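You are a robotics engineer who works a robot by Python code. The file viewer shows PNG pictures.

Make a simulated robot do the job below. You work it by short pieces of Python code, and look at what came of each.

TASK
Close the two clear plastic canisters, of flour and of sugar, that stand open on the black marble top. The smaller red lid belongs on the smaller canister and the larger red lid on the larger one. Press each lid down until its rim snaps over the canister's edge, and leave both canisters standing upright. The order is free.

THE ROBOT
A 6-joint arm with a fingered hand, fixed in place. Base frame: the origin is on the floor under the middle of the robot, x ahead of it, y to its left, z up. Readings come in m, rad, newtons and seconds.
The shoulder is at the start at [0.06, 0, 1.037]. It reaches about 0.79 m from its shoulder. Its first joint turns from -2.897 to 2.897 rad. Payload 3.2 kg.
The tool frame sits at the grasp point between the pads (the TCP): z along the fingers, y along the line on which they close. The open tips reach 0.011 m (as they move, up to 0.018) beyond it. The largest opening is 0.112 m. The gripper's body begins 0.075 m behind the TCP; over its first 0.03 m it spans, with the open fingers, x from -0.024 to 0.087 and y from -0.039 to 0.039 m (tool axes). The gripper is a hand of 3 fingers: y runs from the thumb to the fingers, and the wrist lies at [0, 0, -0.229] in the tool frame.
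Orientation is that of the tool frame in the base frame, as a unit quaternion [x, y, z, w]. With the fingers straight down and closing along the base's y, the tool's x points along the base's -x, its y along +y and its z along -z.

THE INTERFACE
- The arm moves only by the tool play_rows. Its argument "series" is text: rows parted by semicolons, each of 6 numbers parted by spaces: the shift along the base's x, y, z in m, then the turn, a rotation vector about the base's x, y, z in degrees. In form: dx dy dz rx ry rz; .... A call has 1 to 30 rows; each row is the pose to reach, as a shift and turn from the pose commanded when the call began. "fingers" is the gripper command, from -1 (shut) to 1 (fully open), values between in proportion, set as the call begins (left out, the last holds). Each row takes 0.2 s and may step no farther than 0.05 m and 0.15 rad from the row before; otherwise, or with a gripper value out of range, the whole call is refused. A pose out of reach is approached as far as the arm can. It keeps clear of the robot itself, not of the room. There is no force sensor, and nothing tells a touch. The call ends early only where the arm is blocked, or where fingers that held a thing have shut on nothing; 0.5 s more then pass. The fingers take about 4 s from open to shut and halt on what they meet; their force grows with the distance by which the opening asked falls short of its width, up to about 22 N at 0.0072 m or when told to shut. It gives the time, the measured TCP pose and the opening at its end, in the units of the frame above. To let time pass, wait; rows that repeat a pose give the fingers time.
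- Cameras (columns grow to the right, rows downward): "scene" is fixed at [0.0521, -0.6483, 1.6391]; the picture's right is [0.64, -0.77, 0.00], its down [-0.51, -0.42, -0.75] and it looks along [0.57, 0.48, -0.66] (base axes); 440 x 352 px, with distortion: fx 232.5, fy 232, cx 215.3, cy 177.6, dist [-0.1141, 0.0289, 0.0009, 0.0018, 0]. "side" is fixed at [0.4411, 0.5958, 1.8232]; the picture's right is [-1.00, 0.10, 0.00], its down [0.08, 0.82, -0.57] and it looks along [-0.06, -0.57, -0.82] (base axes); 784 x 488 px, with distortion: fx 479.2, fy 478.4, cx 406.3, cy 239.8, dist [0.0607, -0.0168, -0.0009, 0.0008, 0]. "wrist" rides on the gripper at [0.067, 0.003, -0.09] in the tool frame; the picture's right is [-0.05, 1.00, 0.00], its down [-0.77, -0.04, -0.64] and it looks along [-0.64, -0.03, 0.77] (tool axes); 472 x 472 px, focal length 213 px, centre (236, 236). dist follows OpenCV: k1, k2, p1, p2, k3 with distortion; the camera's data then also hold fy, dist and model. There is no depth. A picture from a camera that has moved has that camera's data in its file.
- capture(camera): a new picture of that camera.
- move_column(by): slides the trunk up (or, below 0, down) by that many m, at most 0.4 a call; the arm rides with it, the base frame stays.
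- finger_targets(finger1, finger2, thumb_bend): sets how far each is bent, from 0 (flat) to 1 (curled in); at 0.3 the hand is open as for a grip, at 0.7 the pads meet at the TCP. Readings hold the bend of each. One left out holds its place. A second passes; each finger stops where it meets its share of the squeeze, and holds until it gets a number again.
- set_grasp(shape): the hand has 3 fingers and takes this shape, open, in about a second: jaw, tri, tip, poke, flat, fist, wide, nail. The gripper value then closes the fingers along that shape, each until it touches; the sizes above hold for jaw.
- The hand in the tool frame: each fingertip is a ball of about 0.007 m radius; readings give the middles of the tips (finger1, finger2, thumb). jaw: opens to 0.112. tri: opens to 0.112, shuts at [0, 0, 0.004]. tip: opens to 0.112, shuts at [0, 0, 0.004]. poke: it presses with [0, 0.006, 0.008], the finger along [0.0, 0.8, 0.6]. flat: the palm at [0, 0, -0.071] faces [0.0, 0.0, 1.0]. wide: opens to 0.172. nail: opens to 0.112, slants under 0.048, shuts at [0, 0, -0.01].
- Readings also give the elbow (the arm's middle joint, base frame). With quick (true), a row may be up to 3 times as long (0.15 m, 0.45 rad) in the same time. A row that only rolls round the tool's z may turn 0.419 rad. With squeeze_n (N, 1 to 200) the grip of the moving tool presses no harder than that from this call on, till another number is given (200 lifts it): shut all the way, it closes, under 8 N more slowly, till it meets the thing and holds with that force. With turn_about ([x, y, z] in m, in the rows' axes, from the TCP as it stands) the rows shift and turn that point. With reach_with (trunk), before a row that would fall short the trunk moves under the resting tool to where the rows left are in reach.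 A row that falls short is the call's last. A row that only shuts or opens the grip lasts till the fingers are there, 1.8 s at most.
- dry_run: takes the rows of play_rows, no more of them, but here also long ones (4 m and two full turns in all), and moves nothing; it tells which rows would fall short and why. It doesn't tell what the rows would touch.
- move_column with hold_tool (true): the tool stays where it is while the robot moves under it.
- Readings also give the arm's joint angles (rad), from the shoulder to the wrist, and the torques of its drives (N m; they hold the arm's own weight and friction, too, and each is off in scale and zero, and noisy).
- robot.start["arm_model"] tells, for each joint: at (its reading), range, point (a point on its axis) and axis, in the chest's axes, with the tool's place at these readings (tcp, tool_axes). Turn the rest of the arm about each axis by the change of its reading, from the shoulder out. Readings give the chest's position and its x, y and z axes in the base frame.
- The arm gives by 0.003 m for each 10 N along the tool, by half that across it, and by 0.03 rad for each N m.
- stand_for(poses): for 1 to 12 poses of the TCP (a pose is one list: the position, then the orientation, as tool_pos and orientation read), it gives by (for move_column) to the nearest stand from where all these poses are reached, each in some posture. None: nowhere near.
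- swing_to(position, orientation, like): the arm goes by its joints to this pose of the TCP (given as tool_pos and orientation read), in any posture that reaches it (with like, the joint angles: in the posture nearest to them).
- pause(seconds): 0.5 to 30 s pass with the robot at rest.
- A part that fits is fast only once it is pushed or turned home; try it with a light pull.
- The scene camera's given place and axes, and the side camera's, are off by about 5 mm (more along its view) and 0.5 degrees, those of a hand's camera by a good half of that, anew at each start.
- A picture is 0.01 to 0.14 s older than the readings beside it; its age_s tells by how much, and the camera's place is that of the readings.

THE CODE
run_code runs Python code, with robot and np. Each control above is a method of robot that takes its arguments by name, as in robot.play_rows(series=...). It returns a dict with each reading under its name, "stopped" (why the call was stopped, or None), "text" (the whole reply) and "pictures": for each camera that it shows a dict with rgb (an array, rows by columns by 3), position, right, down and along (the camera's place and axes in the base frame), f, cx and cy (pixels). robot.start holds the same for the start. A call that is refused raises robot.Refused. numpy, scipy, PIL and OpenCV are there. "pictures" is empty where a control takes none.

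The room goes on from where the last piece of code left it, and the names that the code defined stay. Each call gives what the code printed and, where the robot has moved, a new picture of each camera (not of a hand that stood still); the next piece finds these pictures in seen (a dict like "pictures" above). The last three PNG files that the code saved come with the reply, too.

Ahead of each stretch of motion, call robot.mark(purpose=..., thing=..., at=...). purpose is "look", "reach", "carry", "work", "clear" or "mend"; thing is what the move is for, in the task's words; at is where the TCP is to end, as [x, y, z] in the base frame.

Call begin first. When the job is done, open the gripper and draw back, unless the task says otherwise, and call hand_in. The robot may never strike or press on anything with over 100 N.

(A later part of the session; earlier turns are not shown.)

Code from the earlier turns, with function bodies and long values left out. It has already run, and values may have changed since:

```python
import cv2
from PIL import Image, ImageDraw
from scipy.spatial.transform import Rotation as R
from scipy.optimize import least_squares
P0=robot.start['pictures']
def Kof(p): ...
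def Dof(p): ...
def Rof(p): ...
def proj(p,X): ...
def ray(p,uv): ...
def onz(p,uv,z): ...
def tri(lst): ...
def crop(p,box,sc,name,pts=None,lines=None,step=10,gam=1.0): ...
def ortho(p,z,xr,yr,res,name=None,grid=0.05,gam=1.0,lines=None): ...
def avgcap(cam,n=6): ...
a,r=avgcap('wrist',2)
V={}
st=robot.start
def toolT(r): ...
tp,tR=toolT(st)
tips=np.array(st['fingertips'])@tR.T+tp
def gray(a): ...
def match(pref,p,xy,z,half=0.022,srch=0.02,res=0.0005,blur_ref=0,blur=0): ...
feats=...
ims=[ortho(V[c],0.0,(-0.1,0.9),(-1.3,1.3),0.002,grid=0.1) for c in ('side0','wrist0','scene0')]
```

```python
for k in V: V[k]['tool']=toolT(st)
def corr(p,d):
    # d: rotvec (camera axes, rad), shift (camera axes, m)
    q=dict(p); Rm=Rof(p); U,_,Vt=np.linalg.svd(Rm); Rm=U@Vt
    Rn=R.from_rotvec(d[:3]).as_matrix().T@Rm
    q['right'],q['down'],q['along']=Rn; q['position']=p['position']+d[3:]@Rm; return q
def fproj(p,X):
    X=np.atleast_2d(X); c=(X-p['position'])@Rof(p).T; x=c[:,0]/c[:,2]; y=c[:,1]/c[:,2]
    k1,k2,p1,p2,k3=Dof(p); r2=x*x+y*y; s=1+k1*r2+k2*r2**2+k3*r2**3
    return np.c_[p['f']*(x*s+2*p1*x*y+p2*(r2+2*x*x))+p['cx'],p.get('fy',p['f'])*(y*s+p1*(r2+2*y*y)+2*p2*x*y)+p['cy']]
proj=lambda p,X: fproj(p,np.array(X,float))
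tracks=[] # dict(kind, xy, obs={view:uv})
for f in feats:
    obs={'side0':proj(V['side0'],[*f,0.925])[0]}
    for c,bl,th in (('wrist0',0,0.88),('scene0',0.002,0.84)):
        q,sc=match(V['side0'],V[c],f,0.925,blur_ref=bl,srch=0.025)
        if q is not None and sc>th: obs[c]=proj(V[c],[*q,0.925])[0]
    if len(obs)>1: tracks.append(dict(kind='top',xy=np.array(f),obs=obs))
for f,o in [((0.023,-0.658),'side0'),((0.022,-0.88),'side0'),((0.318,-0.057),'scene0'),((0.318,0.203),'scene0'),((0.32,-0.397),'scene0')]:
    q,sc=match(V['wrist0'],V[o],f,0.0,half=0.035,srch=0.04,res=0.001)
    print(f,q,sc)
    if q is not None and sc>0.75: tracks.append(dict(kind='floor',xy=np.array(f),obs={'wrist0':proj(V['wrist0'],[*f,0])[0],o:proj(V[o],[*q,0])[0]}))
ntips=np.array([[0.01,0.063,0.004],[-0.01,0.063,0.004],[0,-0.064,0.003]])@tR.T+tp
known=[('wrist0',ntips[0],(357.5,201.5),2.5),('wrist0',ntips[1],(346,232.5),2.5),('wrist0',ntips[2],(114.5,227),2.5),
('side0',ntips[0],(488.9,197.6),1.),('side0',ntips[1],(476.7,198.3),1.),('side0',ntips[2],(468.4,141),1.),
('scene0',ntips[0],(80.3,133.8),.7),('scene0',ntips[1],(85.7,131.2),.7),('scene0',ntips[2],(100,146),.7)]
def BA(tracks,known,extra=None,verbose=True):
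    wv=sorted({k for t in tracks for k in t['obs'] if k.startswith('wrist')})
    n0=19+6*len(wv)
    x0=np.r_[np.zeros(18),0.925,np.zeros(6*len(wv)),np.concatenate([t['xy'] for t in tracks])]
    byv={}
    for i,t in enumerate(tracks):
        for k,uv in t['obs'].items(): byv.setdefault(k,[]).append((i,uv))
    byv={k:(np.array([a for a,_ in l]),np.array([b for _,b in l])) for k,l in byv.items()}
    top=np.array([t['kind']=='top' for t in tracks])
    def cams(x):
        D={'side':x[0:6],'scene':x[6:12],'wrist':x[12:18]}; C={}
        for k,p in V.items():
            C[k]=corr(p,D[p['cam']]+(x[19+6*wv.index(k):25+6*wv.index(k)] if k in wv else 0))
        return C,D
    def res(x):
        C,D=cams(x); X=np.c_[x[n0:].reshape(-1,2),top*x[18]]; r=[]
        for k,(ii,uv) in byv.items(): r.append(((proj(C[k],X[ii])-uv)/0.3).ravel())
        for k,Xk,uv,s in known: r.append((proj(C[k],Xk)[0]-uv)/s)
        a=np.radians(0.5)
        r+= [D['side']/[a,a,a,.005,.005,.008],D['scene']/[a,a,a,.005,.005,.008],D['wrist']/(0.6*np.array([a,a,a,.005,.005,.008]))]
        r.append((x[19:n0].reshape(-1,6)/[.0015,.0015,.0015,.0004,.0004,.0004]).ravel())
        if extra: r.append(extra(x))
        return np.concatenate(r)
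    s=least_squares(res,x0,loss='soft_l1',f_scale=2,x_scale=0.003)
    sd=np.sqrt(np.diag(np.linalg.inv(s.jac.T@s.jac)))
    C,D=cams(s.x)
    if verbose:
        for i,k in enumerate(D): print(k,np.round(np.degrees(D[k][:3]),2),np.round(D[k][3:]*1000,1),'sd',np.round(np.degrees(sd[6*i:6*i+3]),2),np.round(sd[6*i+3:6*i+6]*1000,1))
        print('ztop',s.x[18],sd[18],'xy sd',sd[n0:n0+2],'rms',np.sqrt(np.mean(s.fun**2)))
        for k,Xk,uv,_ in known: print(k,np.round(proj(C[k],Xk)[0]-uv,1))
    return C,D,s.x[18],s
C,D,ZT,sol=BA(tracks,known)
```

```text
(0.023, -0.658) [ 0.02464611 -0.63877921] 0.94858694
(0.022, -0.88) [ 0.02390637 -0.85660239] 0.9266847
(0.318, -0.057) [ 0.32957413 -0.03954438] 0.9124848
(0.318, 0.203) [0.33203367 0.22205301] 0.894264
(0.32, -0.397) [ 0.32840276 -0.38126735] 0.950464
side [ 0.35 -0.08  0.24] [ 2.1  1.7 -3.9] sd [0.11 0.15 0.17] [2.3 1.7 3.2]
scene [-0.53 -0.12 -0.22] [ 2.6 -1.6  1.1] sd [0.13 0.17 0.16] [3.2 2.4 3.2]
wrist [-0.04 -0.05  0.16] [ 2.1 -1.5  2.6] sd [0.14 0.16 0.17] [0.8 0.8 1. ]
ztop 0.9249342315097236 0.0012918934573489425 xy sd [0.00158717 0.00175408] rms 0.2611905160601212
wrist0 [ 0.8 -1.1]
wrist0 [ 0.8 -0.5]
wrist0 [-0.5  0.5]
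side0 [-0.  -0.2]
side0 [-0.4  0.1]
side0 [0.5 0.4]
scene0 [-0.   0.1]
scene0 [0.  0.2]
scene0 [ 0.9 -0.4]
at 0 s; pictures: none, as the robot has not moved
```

```python
from scipy.spatial import ConvexHull
def rrect(cx,cy,th,L,W,r,z,n=10,ns=0):
    pts=[]
    for k,(sx,sy) in enumerate([(1,1),(-1,1),(-1,-1),(1,-1)]):
        a=np.linspace(0,np.pi/2,n)+k*np.pi/2
        pts.append(np.c_[sx*(L/2-r)+r*np.cos(a),sy*(W/2-r)+r*np.sin(a)])
    if ns:
        o=[]
        for k in range(4):
            o.append(pts[k]); o.append(np.linspace(pts[k][-1],pts[(k+1)%4][0],ns+2)[1:-1])
        pts=o
    p=np.vstack(pts); c,s=np.cos(th),np.sin(th)
    return np.c_[cx+c*p[:,0]-s*p[:,1],cy+s*p[:,0]+c*p[:,1],np.full(len(p),z)]
def sdist(poly,pts):
    a=poly;b=np.roll(poly,-1,0);e=b-a
    w=pts[:,None]-a[None];t=np.clip((w*e).sum(-1)/((e*e).sum(-1)+1e-12),0,1)
    d=np.linalg.norm(w-t[...,None]*e,axis=-1);j=d.argmin(1);i=np.arange(len(pts))
    area=np.sum(a[:,0]*b[:,1]-a[:,1]*b[:,0])
    sg=-np.sign(e[j,0]*w[i,j,1]-e[j,1]*w[i,j,0])*np.sign(area)
    return d[i,j]*sg
def hull(uv): return uv[ConvexHull(uv).vertices]
def redcontour(p,seed,box,up=6,frac=0.5):
    x0,y0,x1,y1=box; a=p['rgbf'][y0:y1,x0:x1].astype(np.float32)
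    s=a[...,0]-0.5*(a[...,1]+a[...,2]); s=cv2.resize(s,None,fx=up,fy=up,interpolation=cv2.INTER_CUBIC)
    sx,sy=int((seed[0]-x0+.5)*up),int((seed[1]-y0+.5)*up)
    m=(s>frac*s[sy,sx]).astype(np.uint8); n,lab=cv2.connectedComponents(m); m=(lab==lab[sy,sx]).astype(np.uint8)
    c=max(cv2.findContours(m,cv2.RETR_EXTERNAL,cv2.CHAIN_APPROX_NONE)[0],key=len)[:,0,:].astype(float)
    return ((c+.5)/up-.5+[x0,y0])[::up]
LS={'side0':redcontour(V['side0'],(367,336),(335,295,400,375)),'scene0':redcontour(V['scene0'],(139,166),(118,150,160,182)),'wrist0':redcontour(V['wrist0'],(301,212),(260,185,338,238))}
LL={'side0':redcontour(V['side0'],(357,155),(330,132,385,182)),'scene0':redcontour(V['scene0'],(220,221),(192,198,244,245)),'wrist0':redcontour(V['wrist0'],(75,218),(34,192,115,243))}
c=LL['wrist0']; LL['wrist0']=c[~((c[:,0]>79)&(c[:,1]>211))]
c=LL['side0']; LL['side0']=c[~((c[:,0]<353)&(c[:,1]>170))]
def lidsil(p,q): 
    cx,cy,th,L,W,r,h=q
    return hull(proj(p,np.vstack([rrect(cx,cy,th,L,W,r,ZT,ns=3),rrect(cx,cy,th,L,W,r,ZT+h,ns=3)])))
def fitlid(obs,q0):
    f=lambda q:np.concatenate([sdist(lidsil(C[k],q),c) for k,c in obs.items()])
    s=least_squares(f,q0,loss='soft_l1',f_scale=0.5,x_scale=0.01)
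    print(np.round(s.x,4),np.degrees(s.x[2]),'rms',np.sqrt(np.mean(s.fun**2)),{k:round(sdist(lidsil(C[k],s.x),c).mean(),2) for k,c in obs.items()}); return s.x
qs=fitlid(LS,[0.481,0.2,np.pi/2,0.13,0.09,0.02,0.01])
ql=fitlid(LL,[0.481,-0.31,np.pi/2,0.147,0.103,0.02,0.01])
crop(V['side0'],(285,160,385,275),9,'a.png',gam=0.8)
crop(V['side0'],(295,355,405,460),9,'b.png',gam=0.8)
crop(V['scene0'],(98,115,205,205),11,'c.png',gam=0.9)
```

```text
[0.4805 0.1955 1.5679 0.1277 0.0918 0.0217 0.0103] 89.83392744974238 rms 0.3801598163998692 {'side0': np.float64(0.06), 'scene0': np.float64(-0.28), 'wrist0': np.float64(-0.1)}
[ 0.4801 -0.3158  1.5631  0.1424  0.1025  0.0235  0.0098] 89.55832917780054 rms 0.24404042421483002 {'side0': np.float64(0.02), 'scene0': np.float64(-0.07), 'wrist0': np.float64(-0.0)}
at 0 s; pictures: a.png, b.png, c.png
```

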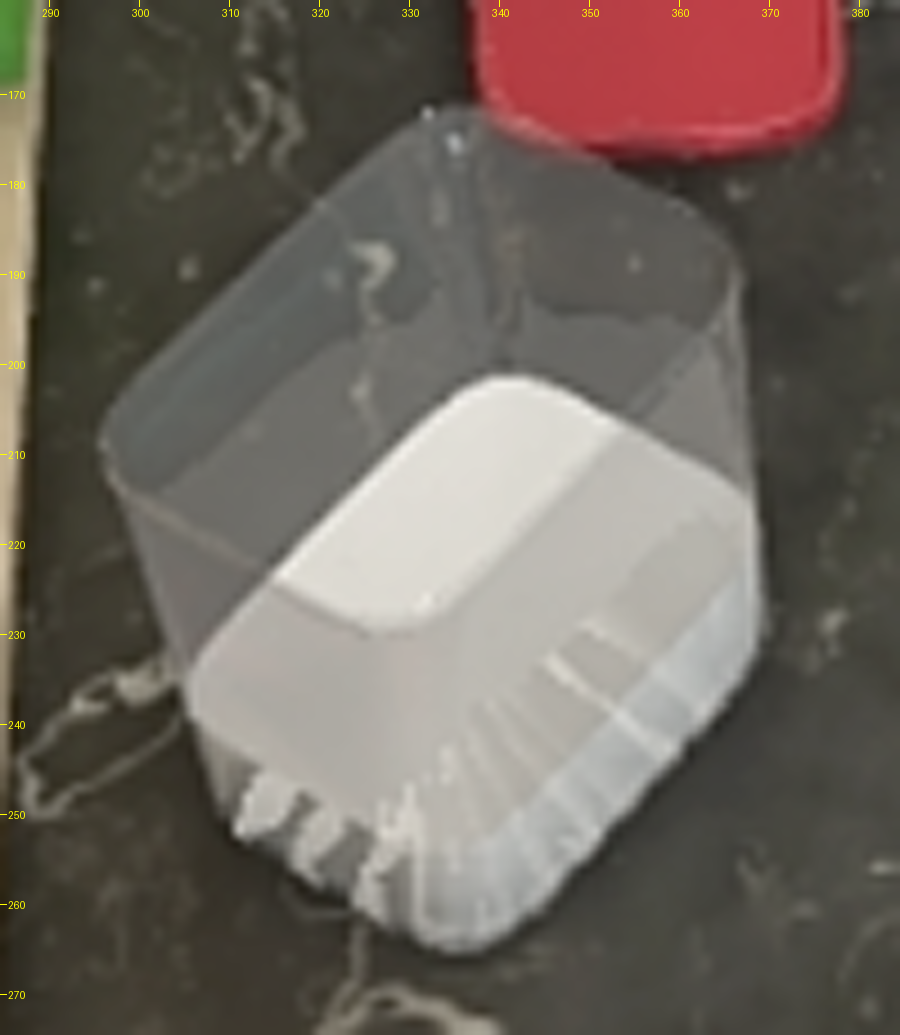

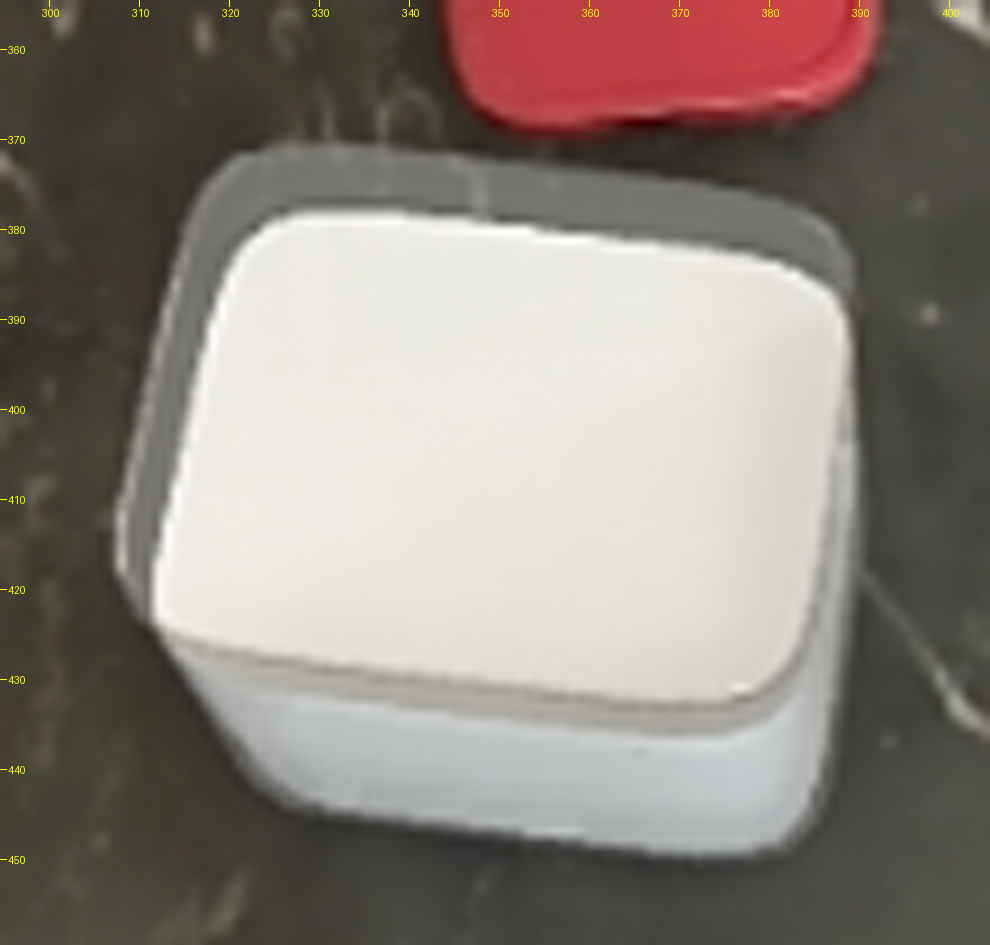

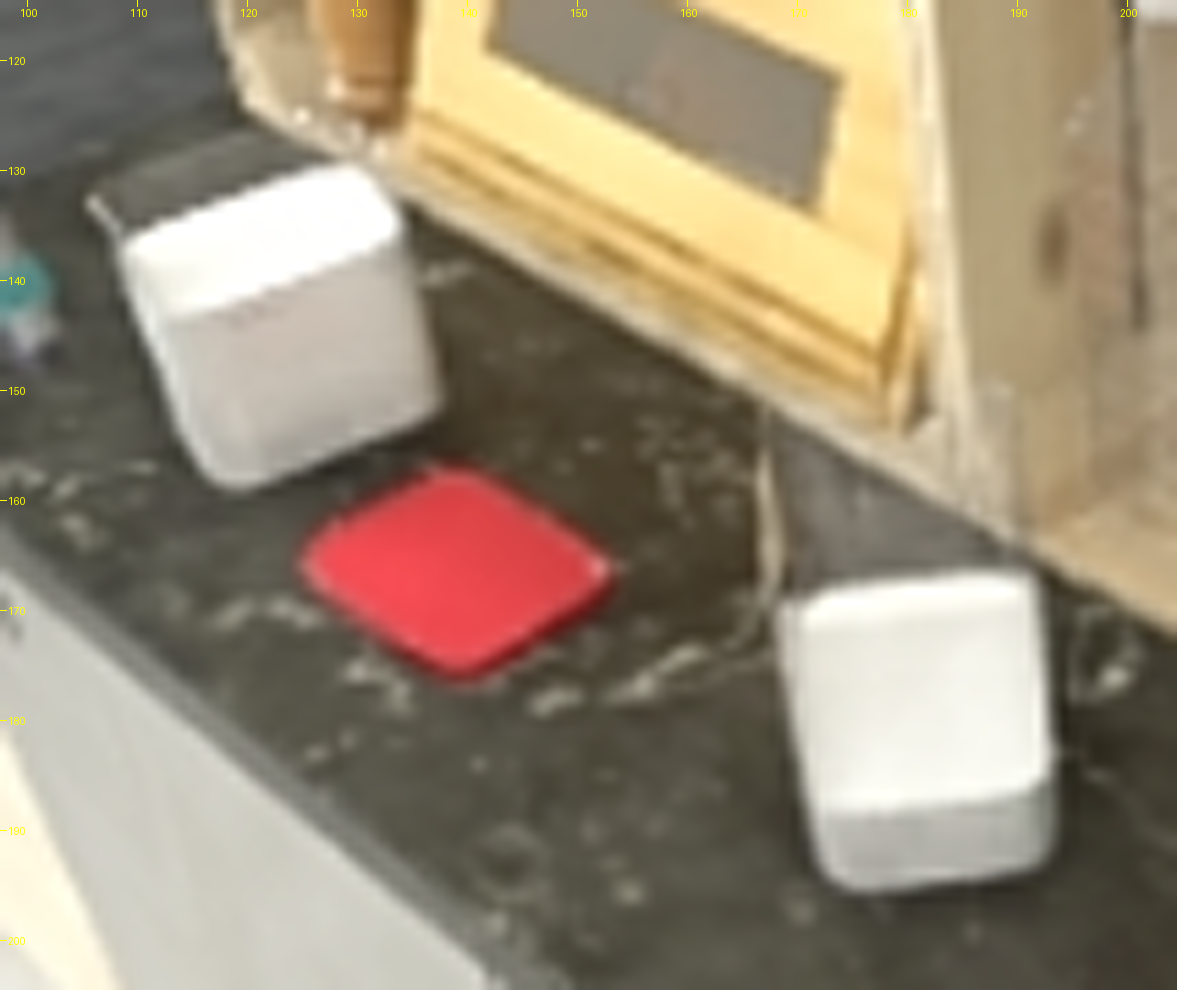

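```python
def cp(box,sc,pts): return np.array(pts,float)/sc-.5+np.array(box[:2])
bigobs=[('side0','rim',cp((285,160),9,[(460,103),(425,112),(380,146),(300,217),(200,308),(130,378),(103,420),(101,455),(125,492),(200,537),(280,582),(340,617),(385,630),(430,620),(480,578),(550,501),(620,428),(740,270),(725,230),(690,202),(620,168)])),
('side0','base',cp((285,160),9,[(765,630),(745,678),(680,750),(600,838),(520,925),(470,953),(420,944),(330,895),(250,848)])),
('scene0','base',cp((98,115),11,[(835,880),(870,891),(950,883),(1020,873),(1050,855)])),
('wrist0','base',cp((20,180),5,[(778,165),(810,148),(850,163),(920,203),(990,243),(1018,268)])),
('wrist0','rim',cp((20,180),5,[(628,475),(645,497),(688,523),(770,552),(857,587)])),
]
smallobs=[('side0','rim',cp((295,355),9,[(300,143),(400,150),(500,160),(600,171),(700,184),(780,199),(830,226),(852,270),(240,156),(200,192),(178,250),(155,340),(135,430),(117,520),(119,575),(165,628),(250,653),(400,677),(550,693),(680,704),(750,696),(795,660),(815,580),(833,460)])),
('side0','base',cp((295,355),9,[(300,812),(400,826),(550,842),(700,857),(770,852),(810,825)])),
('scene0','base',cp((98,115),11,[(210,480),(240,490),(300,470),(380,438),(435,412)])),
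('scene0','rim',cp((98,115),11,[(90,200),(130,177),(200,148),(250,129),(185,318),(250,297),(320,268),(380,243)])),
]
def canmodel(q,kind):
    cx,cy,th,L,W,r,H,s=q
    return rrect(cx,cy,th,L,W,r,ZT+H,ns=3) if kind=='rim' else rrect(cx,cy,th,L*s,W*s,r*s,ZT+0.002,ns=3)
def fitcan(obs,q0):
    f=lambda q:np.concatenate([sdist(proj(C[k],canmodel(q,kind)),c) for k,kind,c in obs])
    s=least_squares(f,q0,loss='soft_l1',f_scale=0.5,x_scale=0.01)
    print(np.round(s.x,4),np.degrees(s.x[2]),'rms',np.sqrt(np.mean(s.fun**2))); return s.x
cb=fitcan(bigobs,[0.535,-0.05,np.radians(50),0.135,0.097,0.02,0.16,0.9])
cs=fitcan(smallobs,[0.51,0.36,np.radians(-12),0.12,0.087,0.02,0.14,0.9])
def ov(k,box,sc,name,gam=0.8):
    L=[]
    for q in (cb,cs):
        for kind,col in (('rim','lime'),('base','cyan')):
            uv=proj(C[k],canmodel(q,kind)); L.append((np.vstack([uv,uv[:1]]),col))
    crop(V[k],box,sc,name,lines=L,gam=gam)
ov('side0',(280,160,410,460),4,'a.png'); ov('scene0',(98,115,205,205),10,'b.png'); ov('wrist0',(130,185,455,325),4,'c.png')
```

```text
[ 0.5316 -0.0548  0.8816  0.1404  0.1004  0.0239  0.1421  0.9461] 50.510869728345924 rms 0.42984904164345805
[ 0.5098  0.3552 -0.2149  0.1236  0.0899  0.02    0.1232  0.9797] -12.31198306117514 rms 1.25494887605951
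at 0 s; pictures: a.png, b.png, c.png
```

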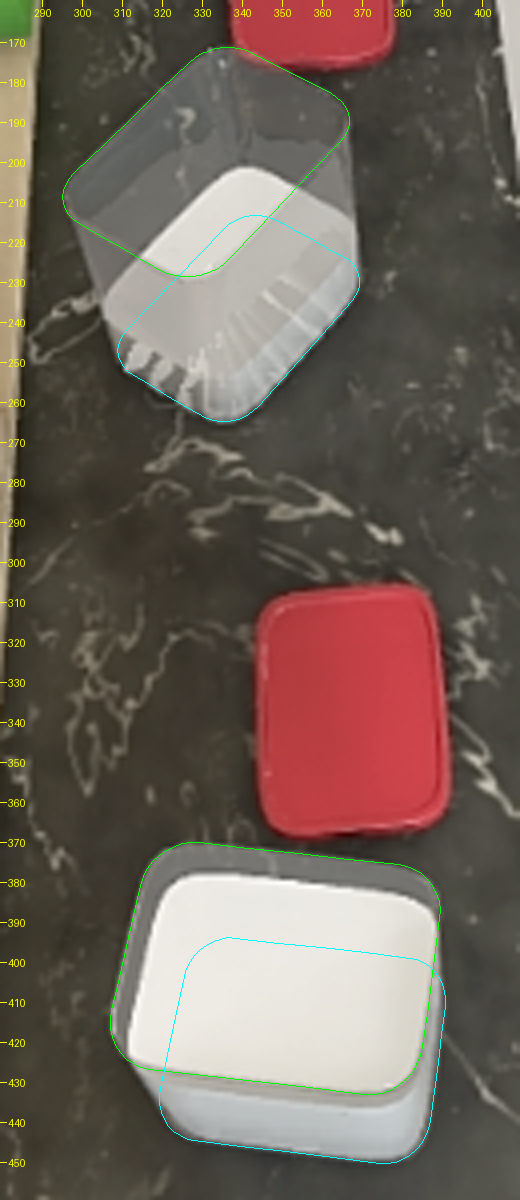

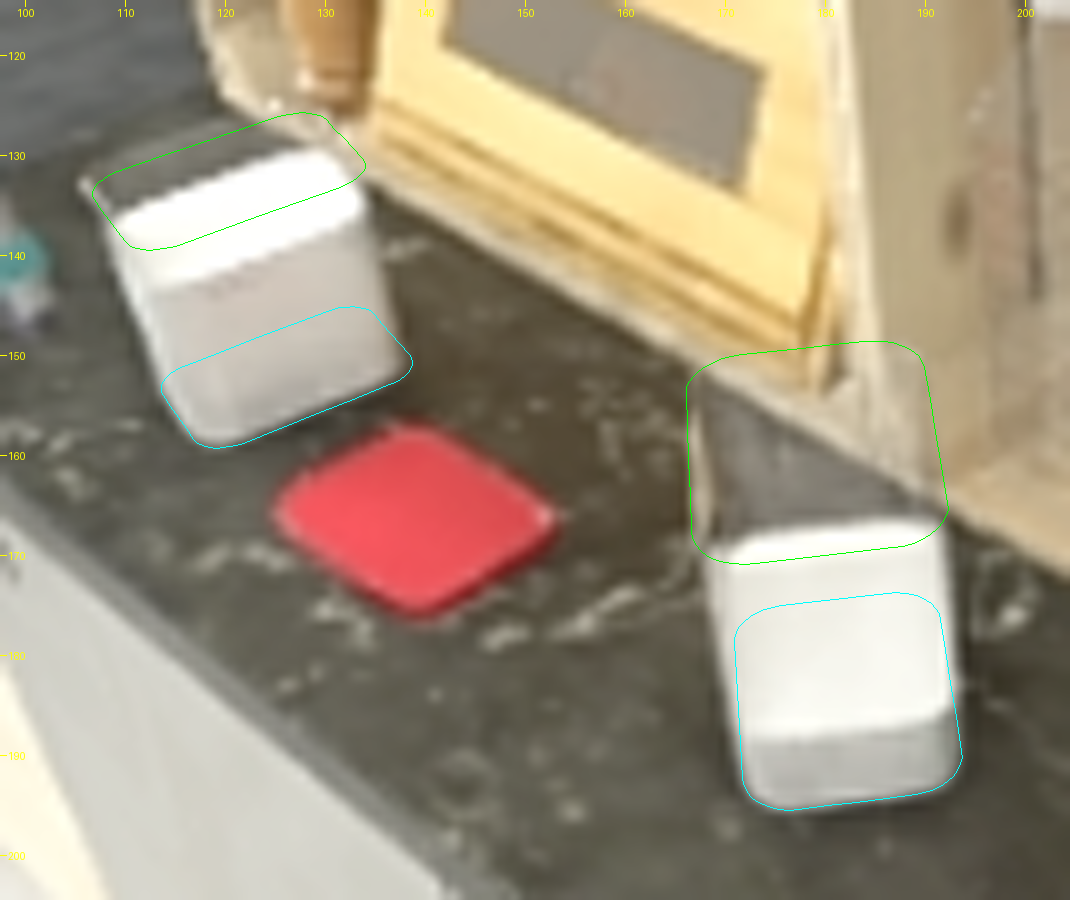

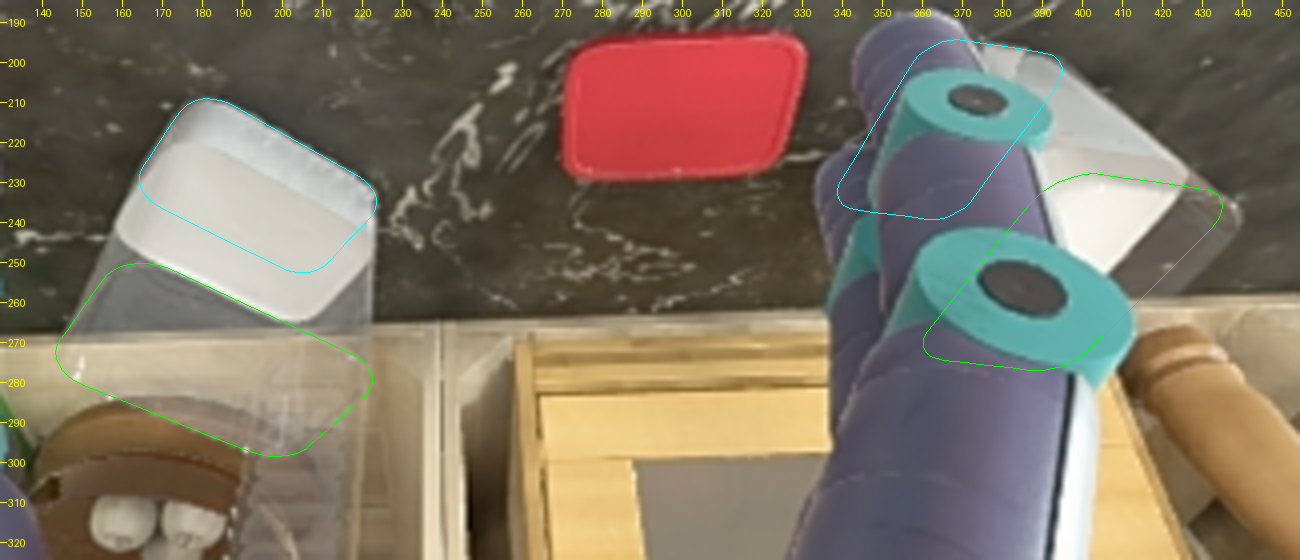

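```python
smallobs[3]=('scene0','rim',cp((98,115),11,[(90,200),(130,177),(200,148),(250,129)]))
smallobs+= [('wrist0','rim',cp((255,175),6,[(1112,385),(1100,415),(1060,460),(1025,497),(1095,360),(950,341),(870,332)])),('wrist0','base',cp((255,175),6,[(740,124),(790,132),(825,145)]))]
cs=fitcan(smallobs,cs)
AM=st['arm_model']
def fk(q,chest=np.array(st['chest position'])):
    Rm=np.eye(3);t=np.zeros(3);pts=[]
    for qi,a0,p,ax in zip(q,AM['at'],AM['point'],AM['axis']):
        p=np.array(p);ax=np.array(ax); pts.append(Rm@p+t+chest)
        if np.linalg.norm(ax)<.5: continue
        Ri=R.from_rotvec(ax/np.linalg.norm(ax)*(qi-a0)).as_matrix()
        t=t+Rm@(p-Ri@p);Rm=Rm@Ri
    return Rm@np.array(AM['tcp'])+t+chest,Rm@np.array(AM['tool_axes']).T,np.array(pts)
R0=R.from_quat([0,1,0,0])
def ori(psi): return R.from_euler('z',psi,degrees=True)*R0
def ik(p,psi,q0,chest=np.array(st['chest position'])):
    Rt=ori(psi).as_matrix()
    def f(q):
        a,b,_=fk(q,chest); return np.r_[a-p,0.3*R.from_matrix(b@Rt.T).as_rotvec(),1e-5*(q-q0)]
    s=least_squares(f,q0); return s.x,np.abs(s.fun[:6]).max()
plan=[((0.4805,0.1955,1.0),-90),((0.4805,0.1955,0.94),-90),((0.4805,0.1955,1.09),-80),((0.51,0.357,1.09),-12.3),((0.51,0.357,1.06),-12.3),((0.49,0.05,1.15),-60),((0.48,-0.316,1.1),-90),((0.48,-0.316,0.94),-90),((0.48,-0.316,1.1),-90),((0.532,-0.055,1.08),-129.5)]
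q=np.array(AM['at']);pp=np.array(st['tool_pos']);ps=0
for p,psi in plan:
    for t in np.linspace(0,1,8)[1:]: q,e=ik(pp+(np.array(p)-pp)*t,ps+(psi-ps)*t,q)
    pp=np.array(p);ps=psi; print(p,psi,np.round(q,2),round(e,4),'elbow',np.round(fk(q)[2][3],2))
rows='; '.join('%.4f %.4f %.4f 0 0 %.2f'%(*(np.array(p)-st['tool_pos']),psi) for p,psi in plan)
print(robot.dry_run(series=rows)['text'])
X,e=tri([(C['side0'],(547,114)),(C['scene0'],(44.5,114))]); print('cam tip',(X-tp)@tR,e)
X,e=tri([(C['side0'],(454,129)),(C['scene0'],(94,108))]); print('box',(X-tp)@tR,e)
```

```text
[ 0.5088  0.3578 -0.2177  0.123   0.0887  0.0203  0.1317  0.9523] -12.470534141396325 rms 0.5457512273715998
(0.4805, 0.1955, 1.0) -90 [-0.43  0.63 -0.    1.17 -0.48  1.6  -0.04] 0.0 elbow [0.24 0.09 1.26]
(0.4805, 0.1955, 0.94) -90 [-0.43  0.68 -0.    1.32 -0.38  1.35  0.05] 0.0 elbow [0.25 0.09 1.25]
(0.4805, 0.1955, 1.09) -80 [-0.43  0.67 -0.    0.76 -0.73  2.12 -0.47] 0.0 elbow [0.25 0.09 1.25]
(0.51, 0.357, 1.09) -12.3 [-0.67  0.98 -0.    0.24 -0.81  2.25 -1.49] 0.0364 elbow [0.27 0.16 1.17]
(0.51, 0.357, 1.06) -12.3 [-0.67  1.03 -0.    0.24 -0.78  2.2  -1.47] 0.031 elbow [0.27 0.17 1.16]
(0.49, 0.05, 1.15) -60 [-0.11  0.62 -0.    0.61 -0.97  2.48 -1.37] 0.0 elbow [0.26 0.02 1.26]
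(0.48, -0.316, 1.1) -90 [ 0.65  0.94 -0.    0.24 -0.94  2.44 -1.58] 0.0192 elbow [ 0.27 -0.16  1.18]
(0.48, -0.316, 0.94) -90 [ 0.65  1.45 -0.   -0.28 -1.05  2.58 -1.69] 0.0 elbow [ 0.3  -0.18  1.04]
(0.48, -0.316, 1.1) -90 [ 0.65  0.94 -0.    0.24 -0.94  2.44 -1.58] 0.0192 elbow [ 0.27 -0.16  1.18]
(0.532, -0.055, 1.08) -129.5 [ 0.12  1.05 -0.    0.01 -1.57  3.14 -1.  ] 0.0067 elbow [ 0.33 -0.03  1.15]
would fall short: row 4, 5, 6, 7, 8, 9, 10 (row 4: the arm is stretched; short by 0.122 m and 0.89 rad; another posture of the arm reaches the last pose; with reach_with the robot looks for a place from which the rows are in reach)
fingertips at the last pose, as now bent (base frame): [[0.586, -0.087, 1.075], [0.573, -0.102, 1.075], [0.483, -0.015, 1.076]]
cam tip [ 0.08875353  0.0183027  -0.11666374] [array([ 2.6, -0.2]), array([ 1.4, -0.1])]
box [-0.04268614  0.0025103  -0.08732638] [array([0.4, 0.1]), array([ 0.2, -0.1])]
at 0 s; pictures: scene, wrist, side
```

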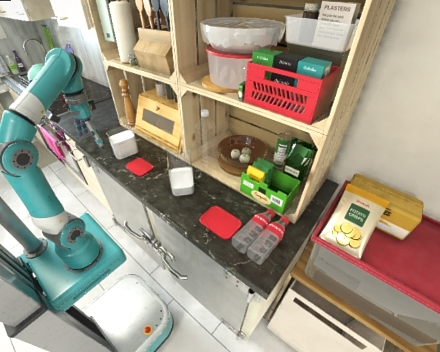

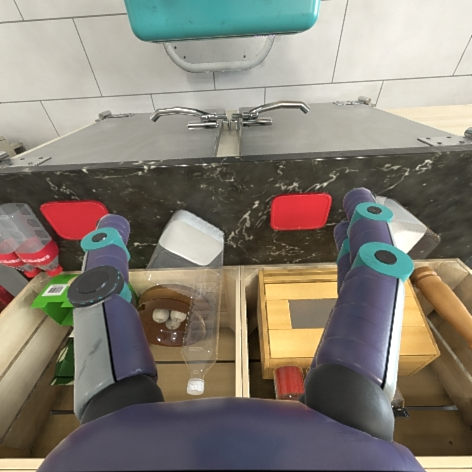

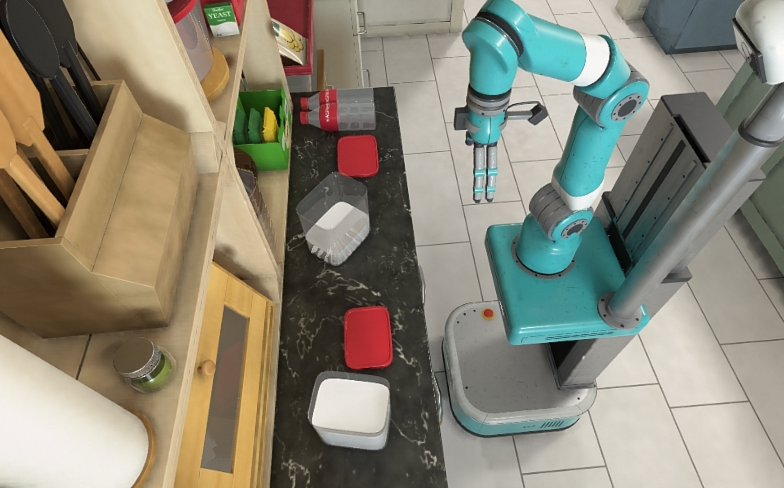

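```python
def oriT(psi,al=0,be=0):
    # al>0: wrist leans to tool +x (camera side); be>0: wrist leans to the thumb side
    return R.from_euler('z',psi,degrees=True)*R0*R.from_euler('x',-be,degrees=True)*R.from_euler('y',-al,degrees=True)
print(oriT(0,15,0).apply([0,0,-1]),oriT(0,0,5).apply([0,0,-1]))
CH=np.array(st['chest position'])+[0,0,0.07]
def ikR(p,Rt,q0,chest=CH):
    Rt=Rt.as_matrix()
    def f(q):
        a,b,_=fk(q,chest); return np.r_[a-p,0.3*R.from_matrix(b@Rt.T).as_rotvec(),1e-5*(q-q0)]
    s=least_squares(f,q0); return s.x,np.abs(s.fun[:6]).max()
from scipy.spatial.transform import Slerp
def grasp_pose(c,zball,psi,al,be,d,zt=0.008):
    Rt=oriT(psi,al,be); u=oriT(psi).apply([1,0,0])
    G=np.array([c[0],c[1],zball])+d*u
    return G-Rt.apply([0,0,zt]),Rt
def simulate(plan,q=np.array(AM['at']),pp=np.array(st['tool_pos']),Rp=R0):
    for p,Rt in plan:
        sl=Slerp([0,1],R.concatenate([Rp,Rt]))
        for t in np.linspace(0,1,8): q,e=ikR(pp+(np.array(p)-pp)*t,sl(t),q)
        pp=np.array(p);Rp=Rt; w=pp+Rt.apply([0,0,-0.2288])
        print(np.round(p,3),np.round(q,2),round(e,4),'reach',round(np.linalg.norm(w-CH-[0.06,0,0]),4))
for al in (12,15,18):
    be=np.degrees(0.01*np.sin(np.radians(al))/0.106)
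    print('al',al)
    simulate([grasp_pose(qs,1.0,90,al,be,0.03),grasp_pose(qs,0.934,90,al,be,0.03),grasp_pose(qs,1.075,70,al,be,0.03),grasp_pose(cs,1.075,-12.4,al,be,0.03),grasp_pose(cs,1.06,-12.4,al,be,0.03)])
simulate([grasp_pose(ql,1.0,-90,0,0,0),grasp_pose(ql,0.933,-90,0,0,0),grasp_pose(cb,1.09,-129.5,0,0,0)])
def rowsto(poses,p0,Rp): return '; '.join('%.5f %.5f %.5f %.3f %.3f %.3f'%(*(p-p0),*np.degrees((Rt*Rp.inv()).as_rotvec())) for p,Rt in poses)
for al in (10,12,14,16,18,20):
    be=np.degrees(0.01*np.sin(np.radians(al))/0.106)
    p,Rt=grasp_pose(cs,1.075-0.07,-12.4,al,be,0.03)
    print(al,round(np.linalg.norm(p+Rt.apply([0,0,-0.2288])-CH+[-0.06,0,0.07]),4),robot.dry_run(series=rowsto([(p,Rt)],tp,R0))['text'].split('\n')[0])
```

```text
[-0.25881905  0.          0.96592583] [ 0.         -0.08715574  0.9961947 ]
al 12
[0.481 0.164 1.008] [-0.27  0.61  0.    1.48 -0.09  1.21 -3.33] 0.0 reach 0.4579
[0.481 0.164 0.942] [-0.27  0.71  0.    1.56  0.01  1.   -3.32] 0.0 reach 0.4444
[0.47  0.166 1.083] [-0.29  0.44  0.    1.46 -0.18  1.34 -2.95] 0.0 reach 0.4608
[0.478 0.364 1.083] [-0.78  1.04  0.    0.35 -0.82  1.98 -1.24] 0.0 reach 0.5603
[0.478 0.364 1.068] [-0.78  0.98  0.    0.54 -0.73  1.81 -1.13] 0.0 reach 0.5551
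al 15
[0.481 0.163 1.008] [-0.24  0.6  -0.    1.5  -0.03  1.2  -3.39] 0.0 reach 0.4552
[0.481 0.163 0.942] [-0.24  0.71  0.    1.57  0.09  0.99 -3.4 ] 0.0 reach 0.442
[0.47  0.165 1.083] [-0.27  0.42  0.    1.5  -0.11  1.29 -2.99] 0.0 reach 0.4539
[0.477 0.365 1.083] [-0.8   0.93  0.    0.6  -0.76  1.76 -1.09] 0.0 reach 0.5525
[0.477 0.365 1.068] [-0.8   0.91  0.    0.69 -0.72  1.66 -1.03] 0.0 reach 0.5473
al 18
[0.481 0.163 1.008] [-0.21  0.6   0.    1.51  0.04  1.2  -3.45] 0.0 reach 0.4526
[0.481 0.163 0.942] [-0.21  0.71 -0.    1.59  0.16  0.99 -3.47] 0.0 reach 0.4399
[0.47  0.165 1.083] [-0.24  0.4  -0.    1.54 -0.03  1.25 -3.03] 0.0 reach 0.4471
[0.477 0.365 1.083] [-0.82  0.87 -0.    0.73 -0.75  1.63 -0.99] 0.0 reach 0.5447
[0.477 0.365 1.068] [-0.82  0.86 -0.    0.8  -0.72  1.55 -0.94] 0.0 reach 0.5395
[ 0.48  -0.316  1.008] [ 0.65  0.97 -0.    0.77 -0.51  1.68 -1.16] 0.0 reach 0.5419
[ 0.48  -0.316  0.941] [ 0.65  1.02 -0.    0.92 -0.41  1.42 -1.05] 0.0 reach 0.5297
[ 0.532 -0.055  1.098] [ 0.12  0.68 -0.    0.98 -0.56  1.79  0.01] 0.0 reach 0.5235
10 0.5656 would fall short: row 1 (row 1: the arm is stretched; short by 0.006 m and 0.0 rad; the last pose is in reach with the trunk moved by 0.05 m; with reach_with the robot looks for a place from which the rows are in reach)
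12 0.5603 every row is in reach
14 0.5551 every row is in reach
16 0.5499 every row is in reach
18 0.5447 every row is in reach
20 0.5396 every row is in reach
at 0 s; pictures: scene, wrist, side
```

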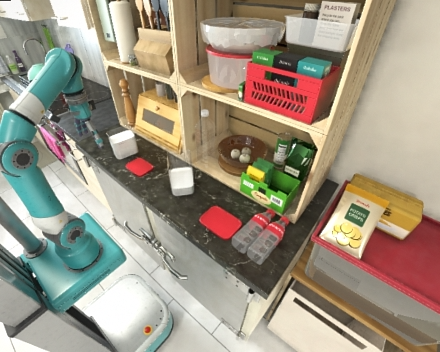

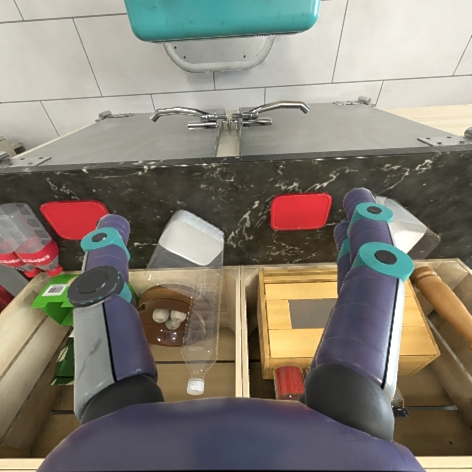

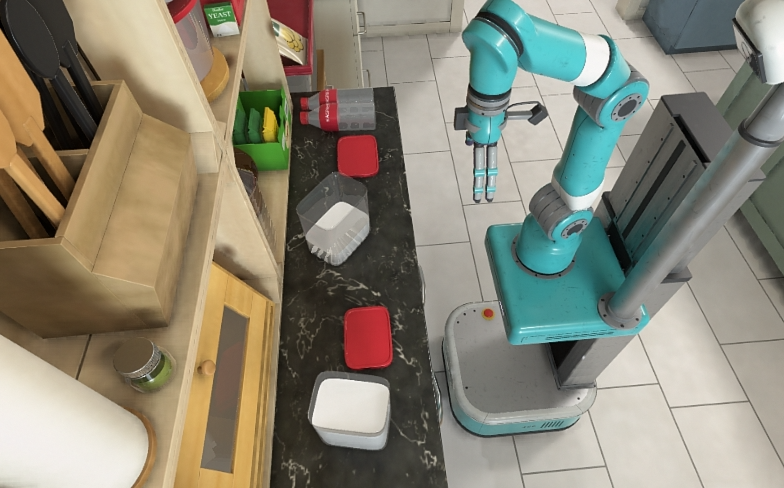

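```python
rng=np.random.default_rng(0); RG=np.array(AM['range'])
def allik(p,Rt):
    out=[]
    for i in range(30):
        q,e=ikR(p,Rt,rng.uniform(RG[:,0],RG[:,1]+1e-9)); q=(q+np.pi)%(2*np.pi)-np.pi
        if e<1e-4 and abs(q[0])<1.5 and q[3]>0 and not any(np.abs(q-o).max()<.02 for o in out): out.append(q)
    return np.round(sorted(out,key=lambda q:q[5]),2)
print('start',allik(tp,R0))
print('A pick',allik(*grasp_pose(qs,0.934,90,14,1.3,0.03)))
print('A place',allik(*grasp_pose(cs,1.07,-12.4,14,1.3,0.03)))
print('B pick',allik(*grasp_pose(qs,0.934,-90,-15,0,-0.03)))
print('B place',allik(*grasp_pose(cs,1.07,-192.4,-15,0,-0.03)))
print('big pick+',allik(*grasp_pose(ql,0.933,90,0,0,0)))
print('big place+',allik(*grasp_pose(cb,1.08,50.5,0,0,0)))
# shelf front
print('shelf foot',onz(C['side0'],[(283,270),(273,440),(290,150)],ZT))
def onx(p,uv,x):
    d=ray(p,uv); return p['position']+d*((x-p['position'][0])/d[:,0])[:,None]
print('shelf board',onx(C['scene0'],[(178,84),(105,61),(325,133)],0.657), onx(C['side0'],[(222,175),(180,450)],0.657))
```

```text
start [[-0.27 -0.22  0.    1.62 -2.39 -2.16  2.6 ]
 [-0.27 -0.22  0.    1.62 -0.75  2.16 -2.05]]
A pick [[-0.25  0.71  0.    1.57 -2.55 -0.99  0.3 ]
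 [-0.25  0.71  0.    1.57  0.06  0.99  2.91]]
A place [[-0.8   0.94  0.    0.58 -2.79 -1.78 -3.14]
 [-0.8   0.94  0.    0.58 -0.75  1.78 -1.1 ]]
B pick [[-0.24  0.7   0.    1.6  -2.54 -0.94 -2.89]
 [-0.24  0.7   0.    1.6   0.1   0.94 -0.25]]
B place [[-0.81  0.97  0.    0.54 -2.79 -1.82  0.02]
 [-0.81  0.97  0.    0.54 -0.79  1.82  2.03]]
big pick+ [[ 0.65  1.02  0.    0.92 -2.73 -1.42 -0.24]
 [ 0.65  1.02  0.    0.92 -0.41  1.42  2.09]]
big place+ [[ 0.12  0.68  0.    1.02 -2.61 -1.74  1.11]
 [ 0.12  0.68  0.    1.02 -0.53  1.74 -3.1 ]]
shelf foot [[ 0.65714762  0.01753963  0.92493423]
 [ 0.65584009  0.37090691  0.92493423]
 [ 0.65618886 -0.35734815  0.92493423]]
shelf board [[ 0.657       0.04999593  1.31544954]
 [ 0.657       0.62528723  1.31978994]
 [ 0.657      -0.53077109  1.32003098]] [[0.657      0.09836491 1.31428648]
 [0.657      0.46574153 1.30218054]]
at 0 s; pictures: none, as the robot has not moved
```

```python
cmd={'p':np.array([0.2731,0.0600,1.2508]),'R':R0}
LOG=[]
def show(r):
    p=np.array(r['tool_pos']);Rm=R.from_quat(r['orientation'])
    print('t',r['time'],'stopped',r['stopped'],'pos',p,'err mm',np.round((p-cmd['p'])*1000,1),'rot err deg',np.round(np.degrees((Rm*cmd['R'].inv()).as_rotvec()),2),'gap',r['finger_gap'])
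    print('  tips',r['fingertips'],'bend',r['bend']); print('  q',r['joint angles'],'tau',r['joint torques'],'chest',r['chest position'])
def play(poses,**kw):
    global last
    r=robot.play_rows(series=rowsto(poses,cmd['p'],cmd['R']),**kw)
    cmd['p'],cmd['R']=np.array(poses[-1][0]),poses[-1][1]; last=r; LOG.append((dict(cmd),{k:v for k,v in r.items() if k!='pictures'})); show(r)
    if r['stopped']: print(r['text'])
    return r
from math import comb
def bez(P,t):
    P=np.array(P,float);n=len(P)-1
    return sum(comb(n,i)*t**i*(1-t)**(n-i)*P[i] for i in range(n+1))
def path(pts,Rt,vmax=0.035,wmax=0.12,rot=(0,1),p0=None,Rs=None,nmin=2):
    p0=cmd['p'] if p0 is None else p0; Rs=cmd['R'] if Rs is None else Rs
    sl=Slerp([0,1],R.concatenate([Rs,Rt])); P=[p0]+list(pts)
    f=lambda t:(bez(P,t),sl(np.clip((t-rot[0])/(rot[1]-rot[0]),0,1)))
    ts=np.linspace(0,1,201);F=[f(t) for t in ts]
    c=np.r_[0,np.cumsum([max(np.linalg.norm(b[0]-a[0])/vmax,(b[1]*a[1].inv()).magnitude()/wmax,1e-9) for a,b in zip(F,F[1:])])]
    n=max(nmin,int(np.ceil(c[-1]+1.6)))
    w=np.minimum(1,np.minimum(np.arange(1,n+1),np.arange(n,0,-1))/2.5); s=np.cumsum(w)/w.sum()*c[-1]
    return [f(np.interp(x,c,ts)) for x in s]
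def snap(tag,cams=('wrist',),n=6):
    for c in cams:
        V[c+tag],_=avgcap(c,n); V[c+tag]['tool']=toolT(last); C[c+tag]=corr(V[c+tag],D[c])
robot.mark(purpose='reach',thing='the larger red lid',at=[0.480,-0.316,0.939])
r=robot.move_column(by=0.07,hold_tool=True); show(r)
play(path([(0.35,-0.07,1.19)],oriT(-8)))
snap('1')
```

```text
t 1.7 stopped None pos [0.273  0.0594 1.2501] err mm [-0.1 -0.6 -0.7] rot err deg [ 0.    0.   -0.11] gap 0.1119
  tips [[0.0096, 0.0619, 0.0048], [-0.01, 0.062, 0.0056], [0.0008, -0.0636, 0.0045]] bend [0.3, 0.3, 0.3]
  q [-0.274, -0.218, 0.0, 1.625, -0.749, 2.155, -2.046] tau [-0.33, -3.02, 0.05, -3.94, -0.05, 0.08, 0.05] chest [-0.001, -0.001, 1.1063]
t 3.6 stopped None pos [ 0.3482 -0.0698  1.1899] err mm [-1.8  0.2 -0.1] rot err deg [0.24 0.1  0.2 ] gap 0.1119
  tips [[0.0096, 0.0619, 0.0048], [-0.01, 0.062, 0.0056], [0.0008, -0.0636, 0.0045]] bend [0.3, 0.3, 0.3]
  q [0.241, 0.005, 0.0, 1.632, -0.571, 1.824, -2.248] tau [-0.73, -5.71, 0.11, -3.63, -0.06, -0.05, 0.1] chest [-0.0011, -0.0008, 1.1062]
at 4 s; pictures: scene, wrist, side
```

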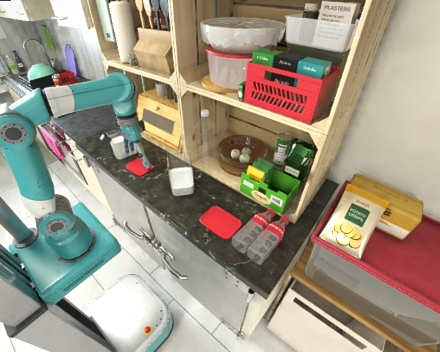

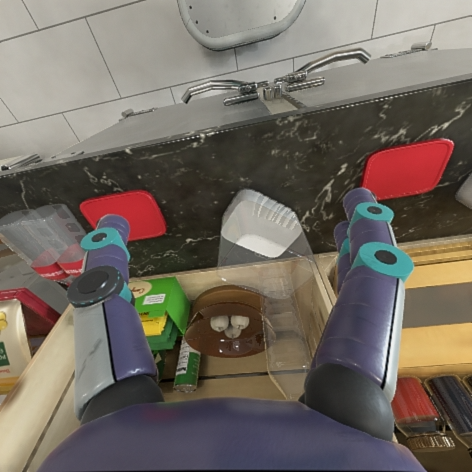

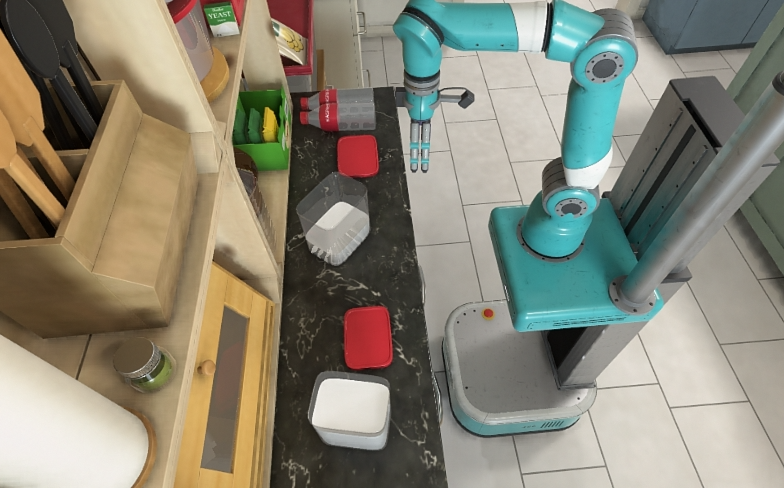

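```python
snap('1',('side','scene'))
play(path([(0.47,-0.30,1.08),(0.4801,-0.3158,0.975)],oriT(-90.3)))
snap('2',('wrist','side','scene'))
for k in ('wrist0','wrist1','wrist2'):
    p,Rm=V[k]['tool']; print(k,(V[k]['position']-p)@Rm,V[k]['along']@Rm,V[k]['right']@Rm)
uv=lidsil(C['wrist2'],ql); uv2=proj(C['wrist2'],rrect(*ql[:6],ZT+ql[6]))
crop(V['wrist2'],(90,40,400,300),4,'a.png',lines=[(np.vstack([uv,uv[:1]]),'lime')],step=20)
ov('wrist1',(200,175,335,305),8,'b.png')
```

```text
t 7.0 stopped None pos [ 0.4802 -0.3151  0.9742] err mm [ 0.1  0.7 -0.8] rot err deg [ 0.    0.16 -0.35] gap 0.1119
  tips [[0.0096, 0.0619, 0.0048], [-0.01, 0.062, 0.0056], [0.0008, -0.0636, 0.0045]] bend [0.3, 0.3, 0.3]
  q [0.644, 0.983, 0.0, 0.866, -0.454, 1.541, -1.084] tau [-0.17, -14.28, 0.03, -3.7, 0.11, -0.04, 0.09] chest [-0.0009, -0.001, 1.1062]
wrist0 [ 0.06700607  0.00296599 -0.0914    ] [-0.63586033 -0.02952834  0.7712    ] [-0.04510211  0.9989922   0.0011    ]
wrist1 [ 0.0642763   0.00238387 -0.09214605] [-0.63473542 -0.02976603  0.77205434] [-4.66260840e-02  9.98963413e-01  3.43888519e-04]
wrist2 [ 0.06673725  0.00278422 -0.09220931] [-0.6373814  -0.02901185  0.76999535] [-4.49994162e-02  9.98978179e-01  3.74854061e-04]
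at 7 s; pictures: scene, wrist, side, a.png, b.png
```

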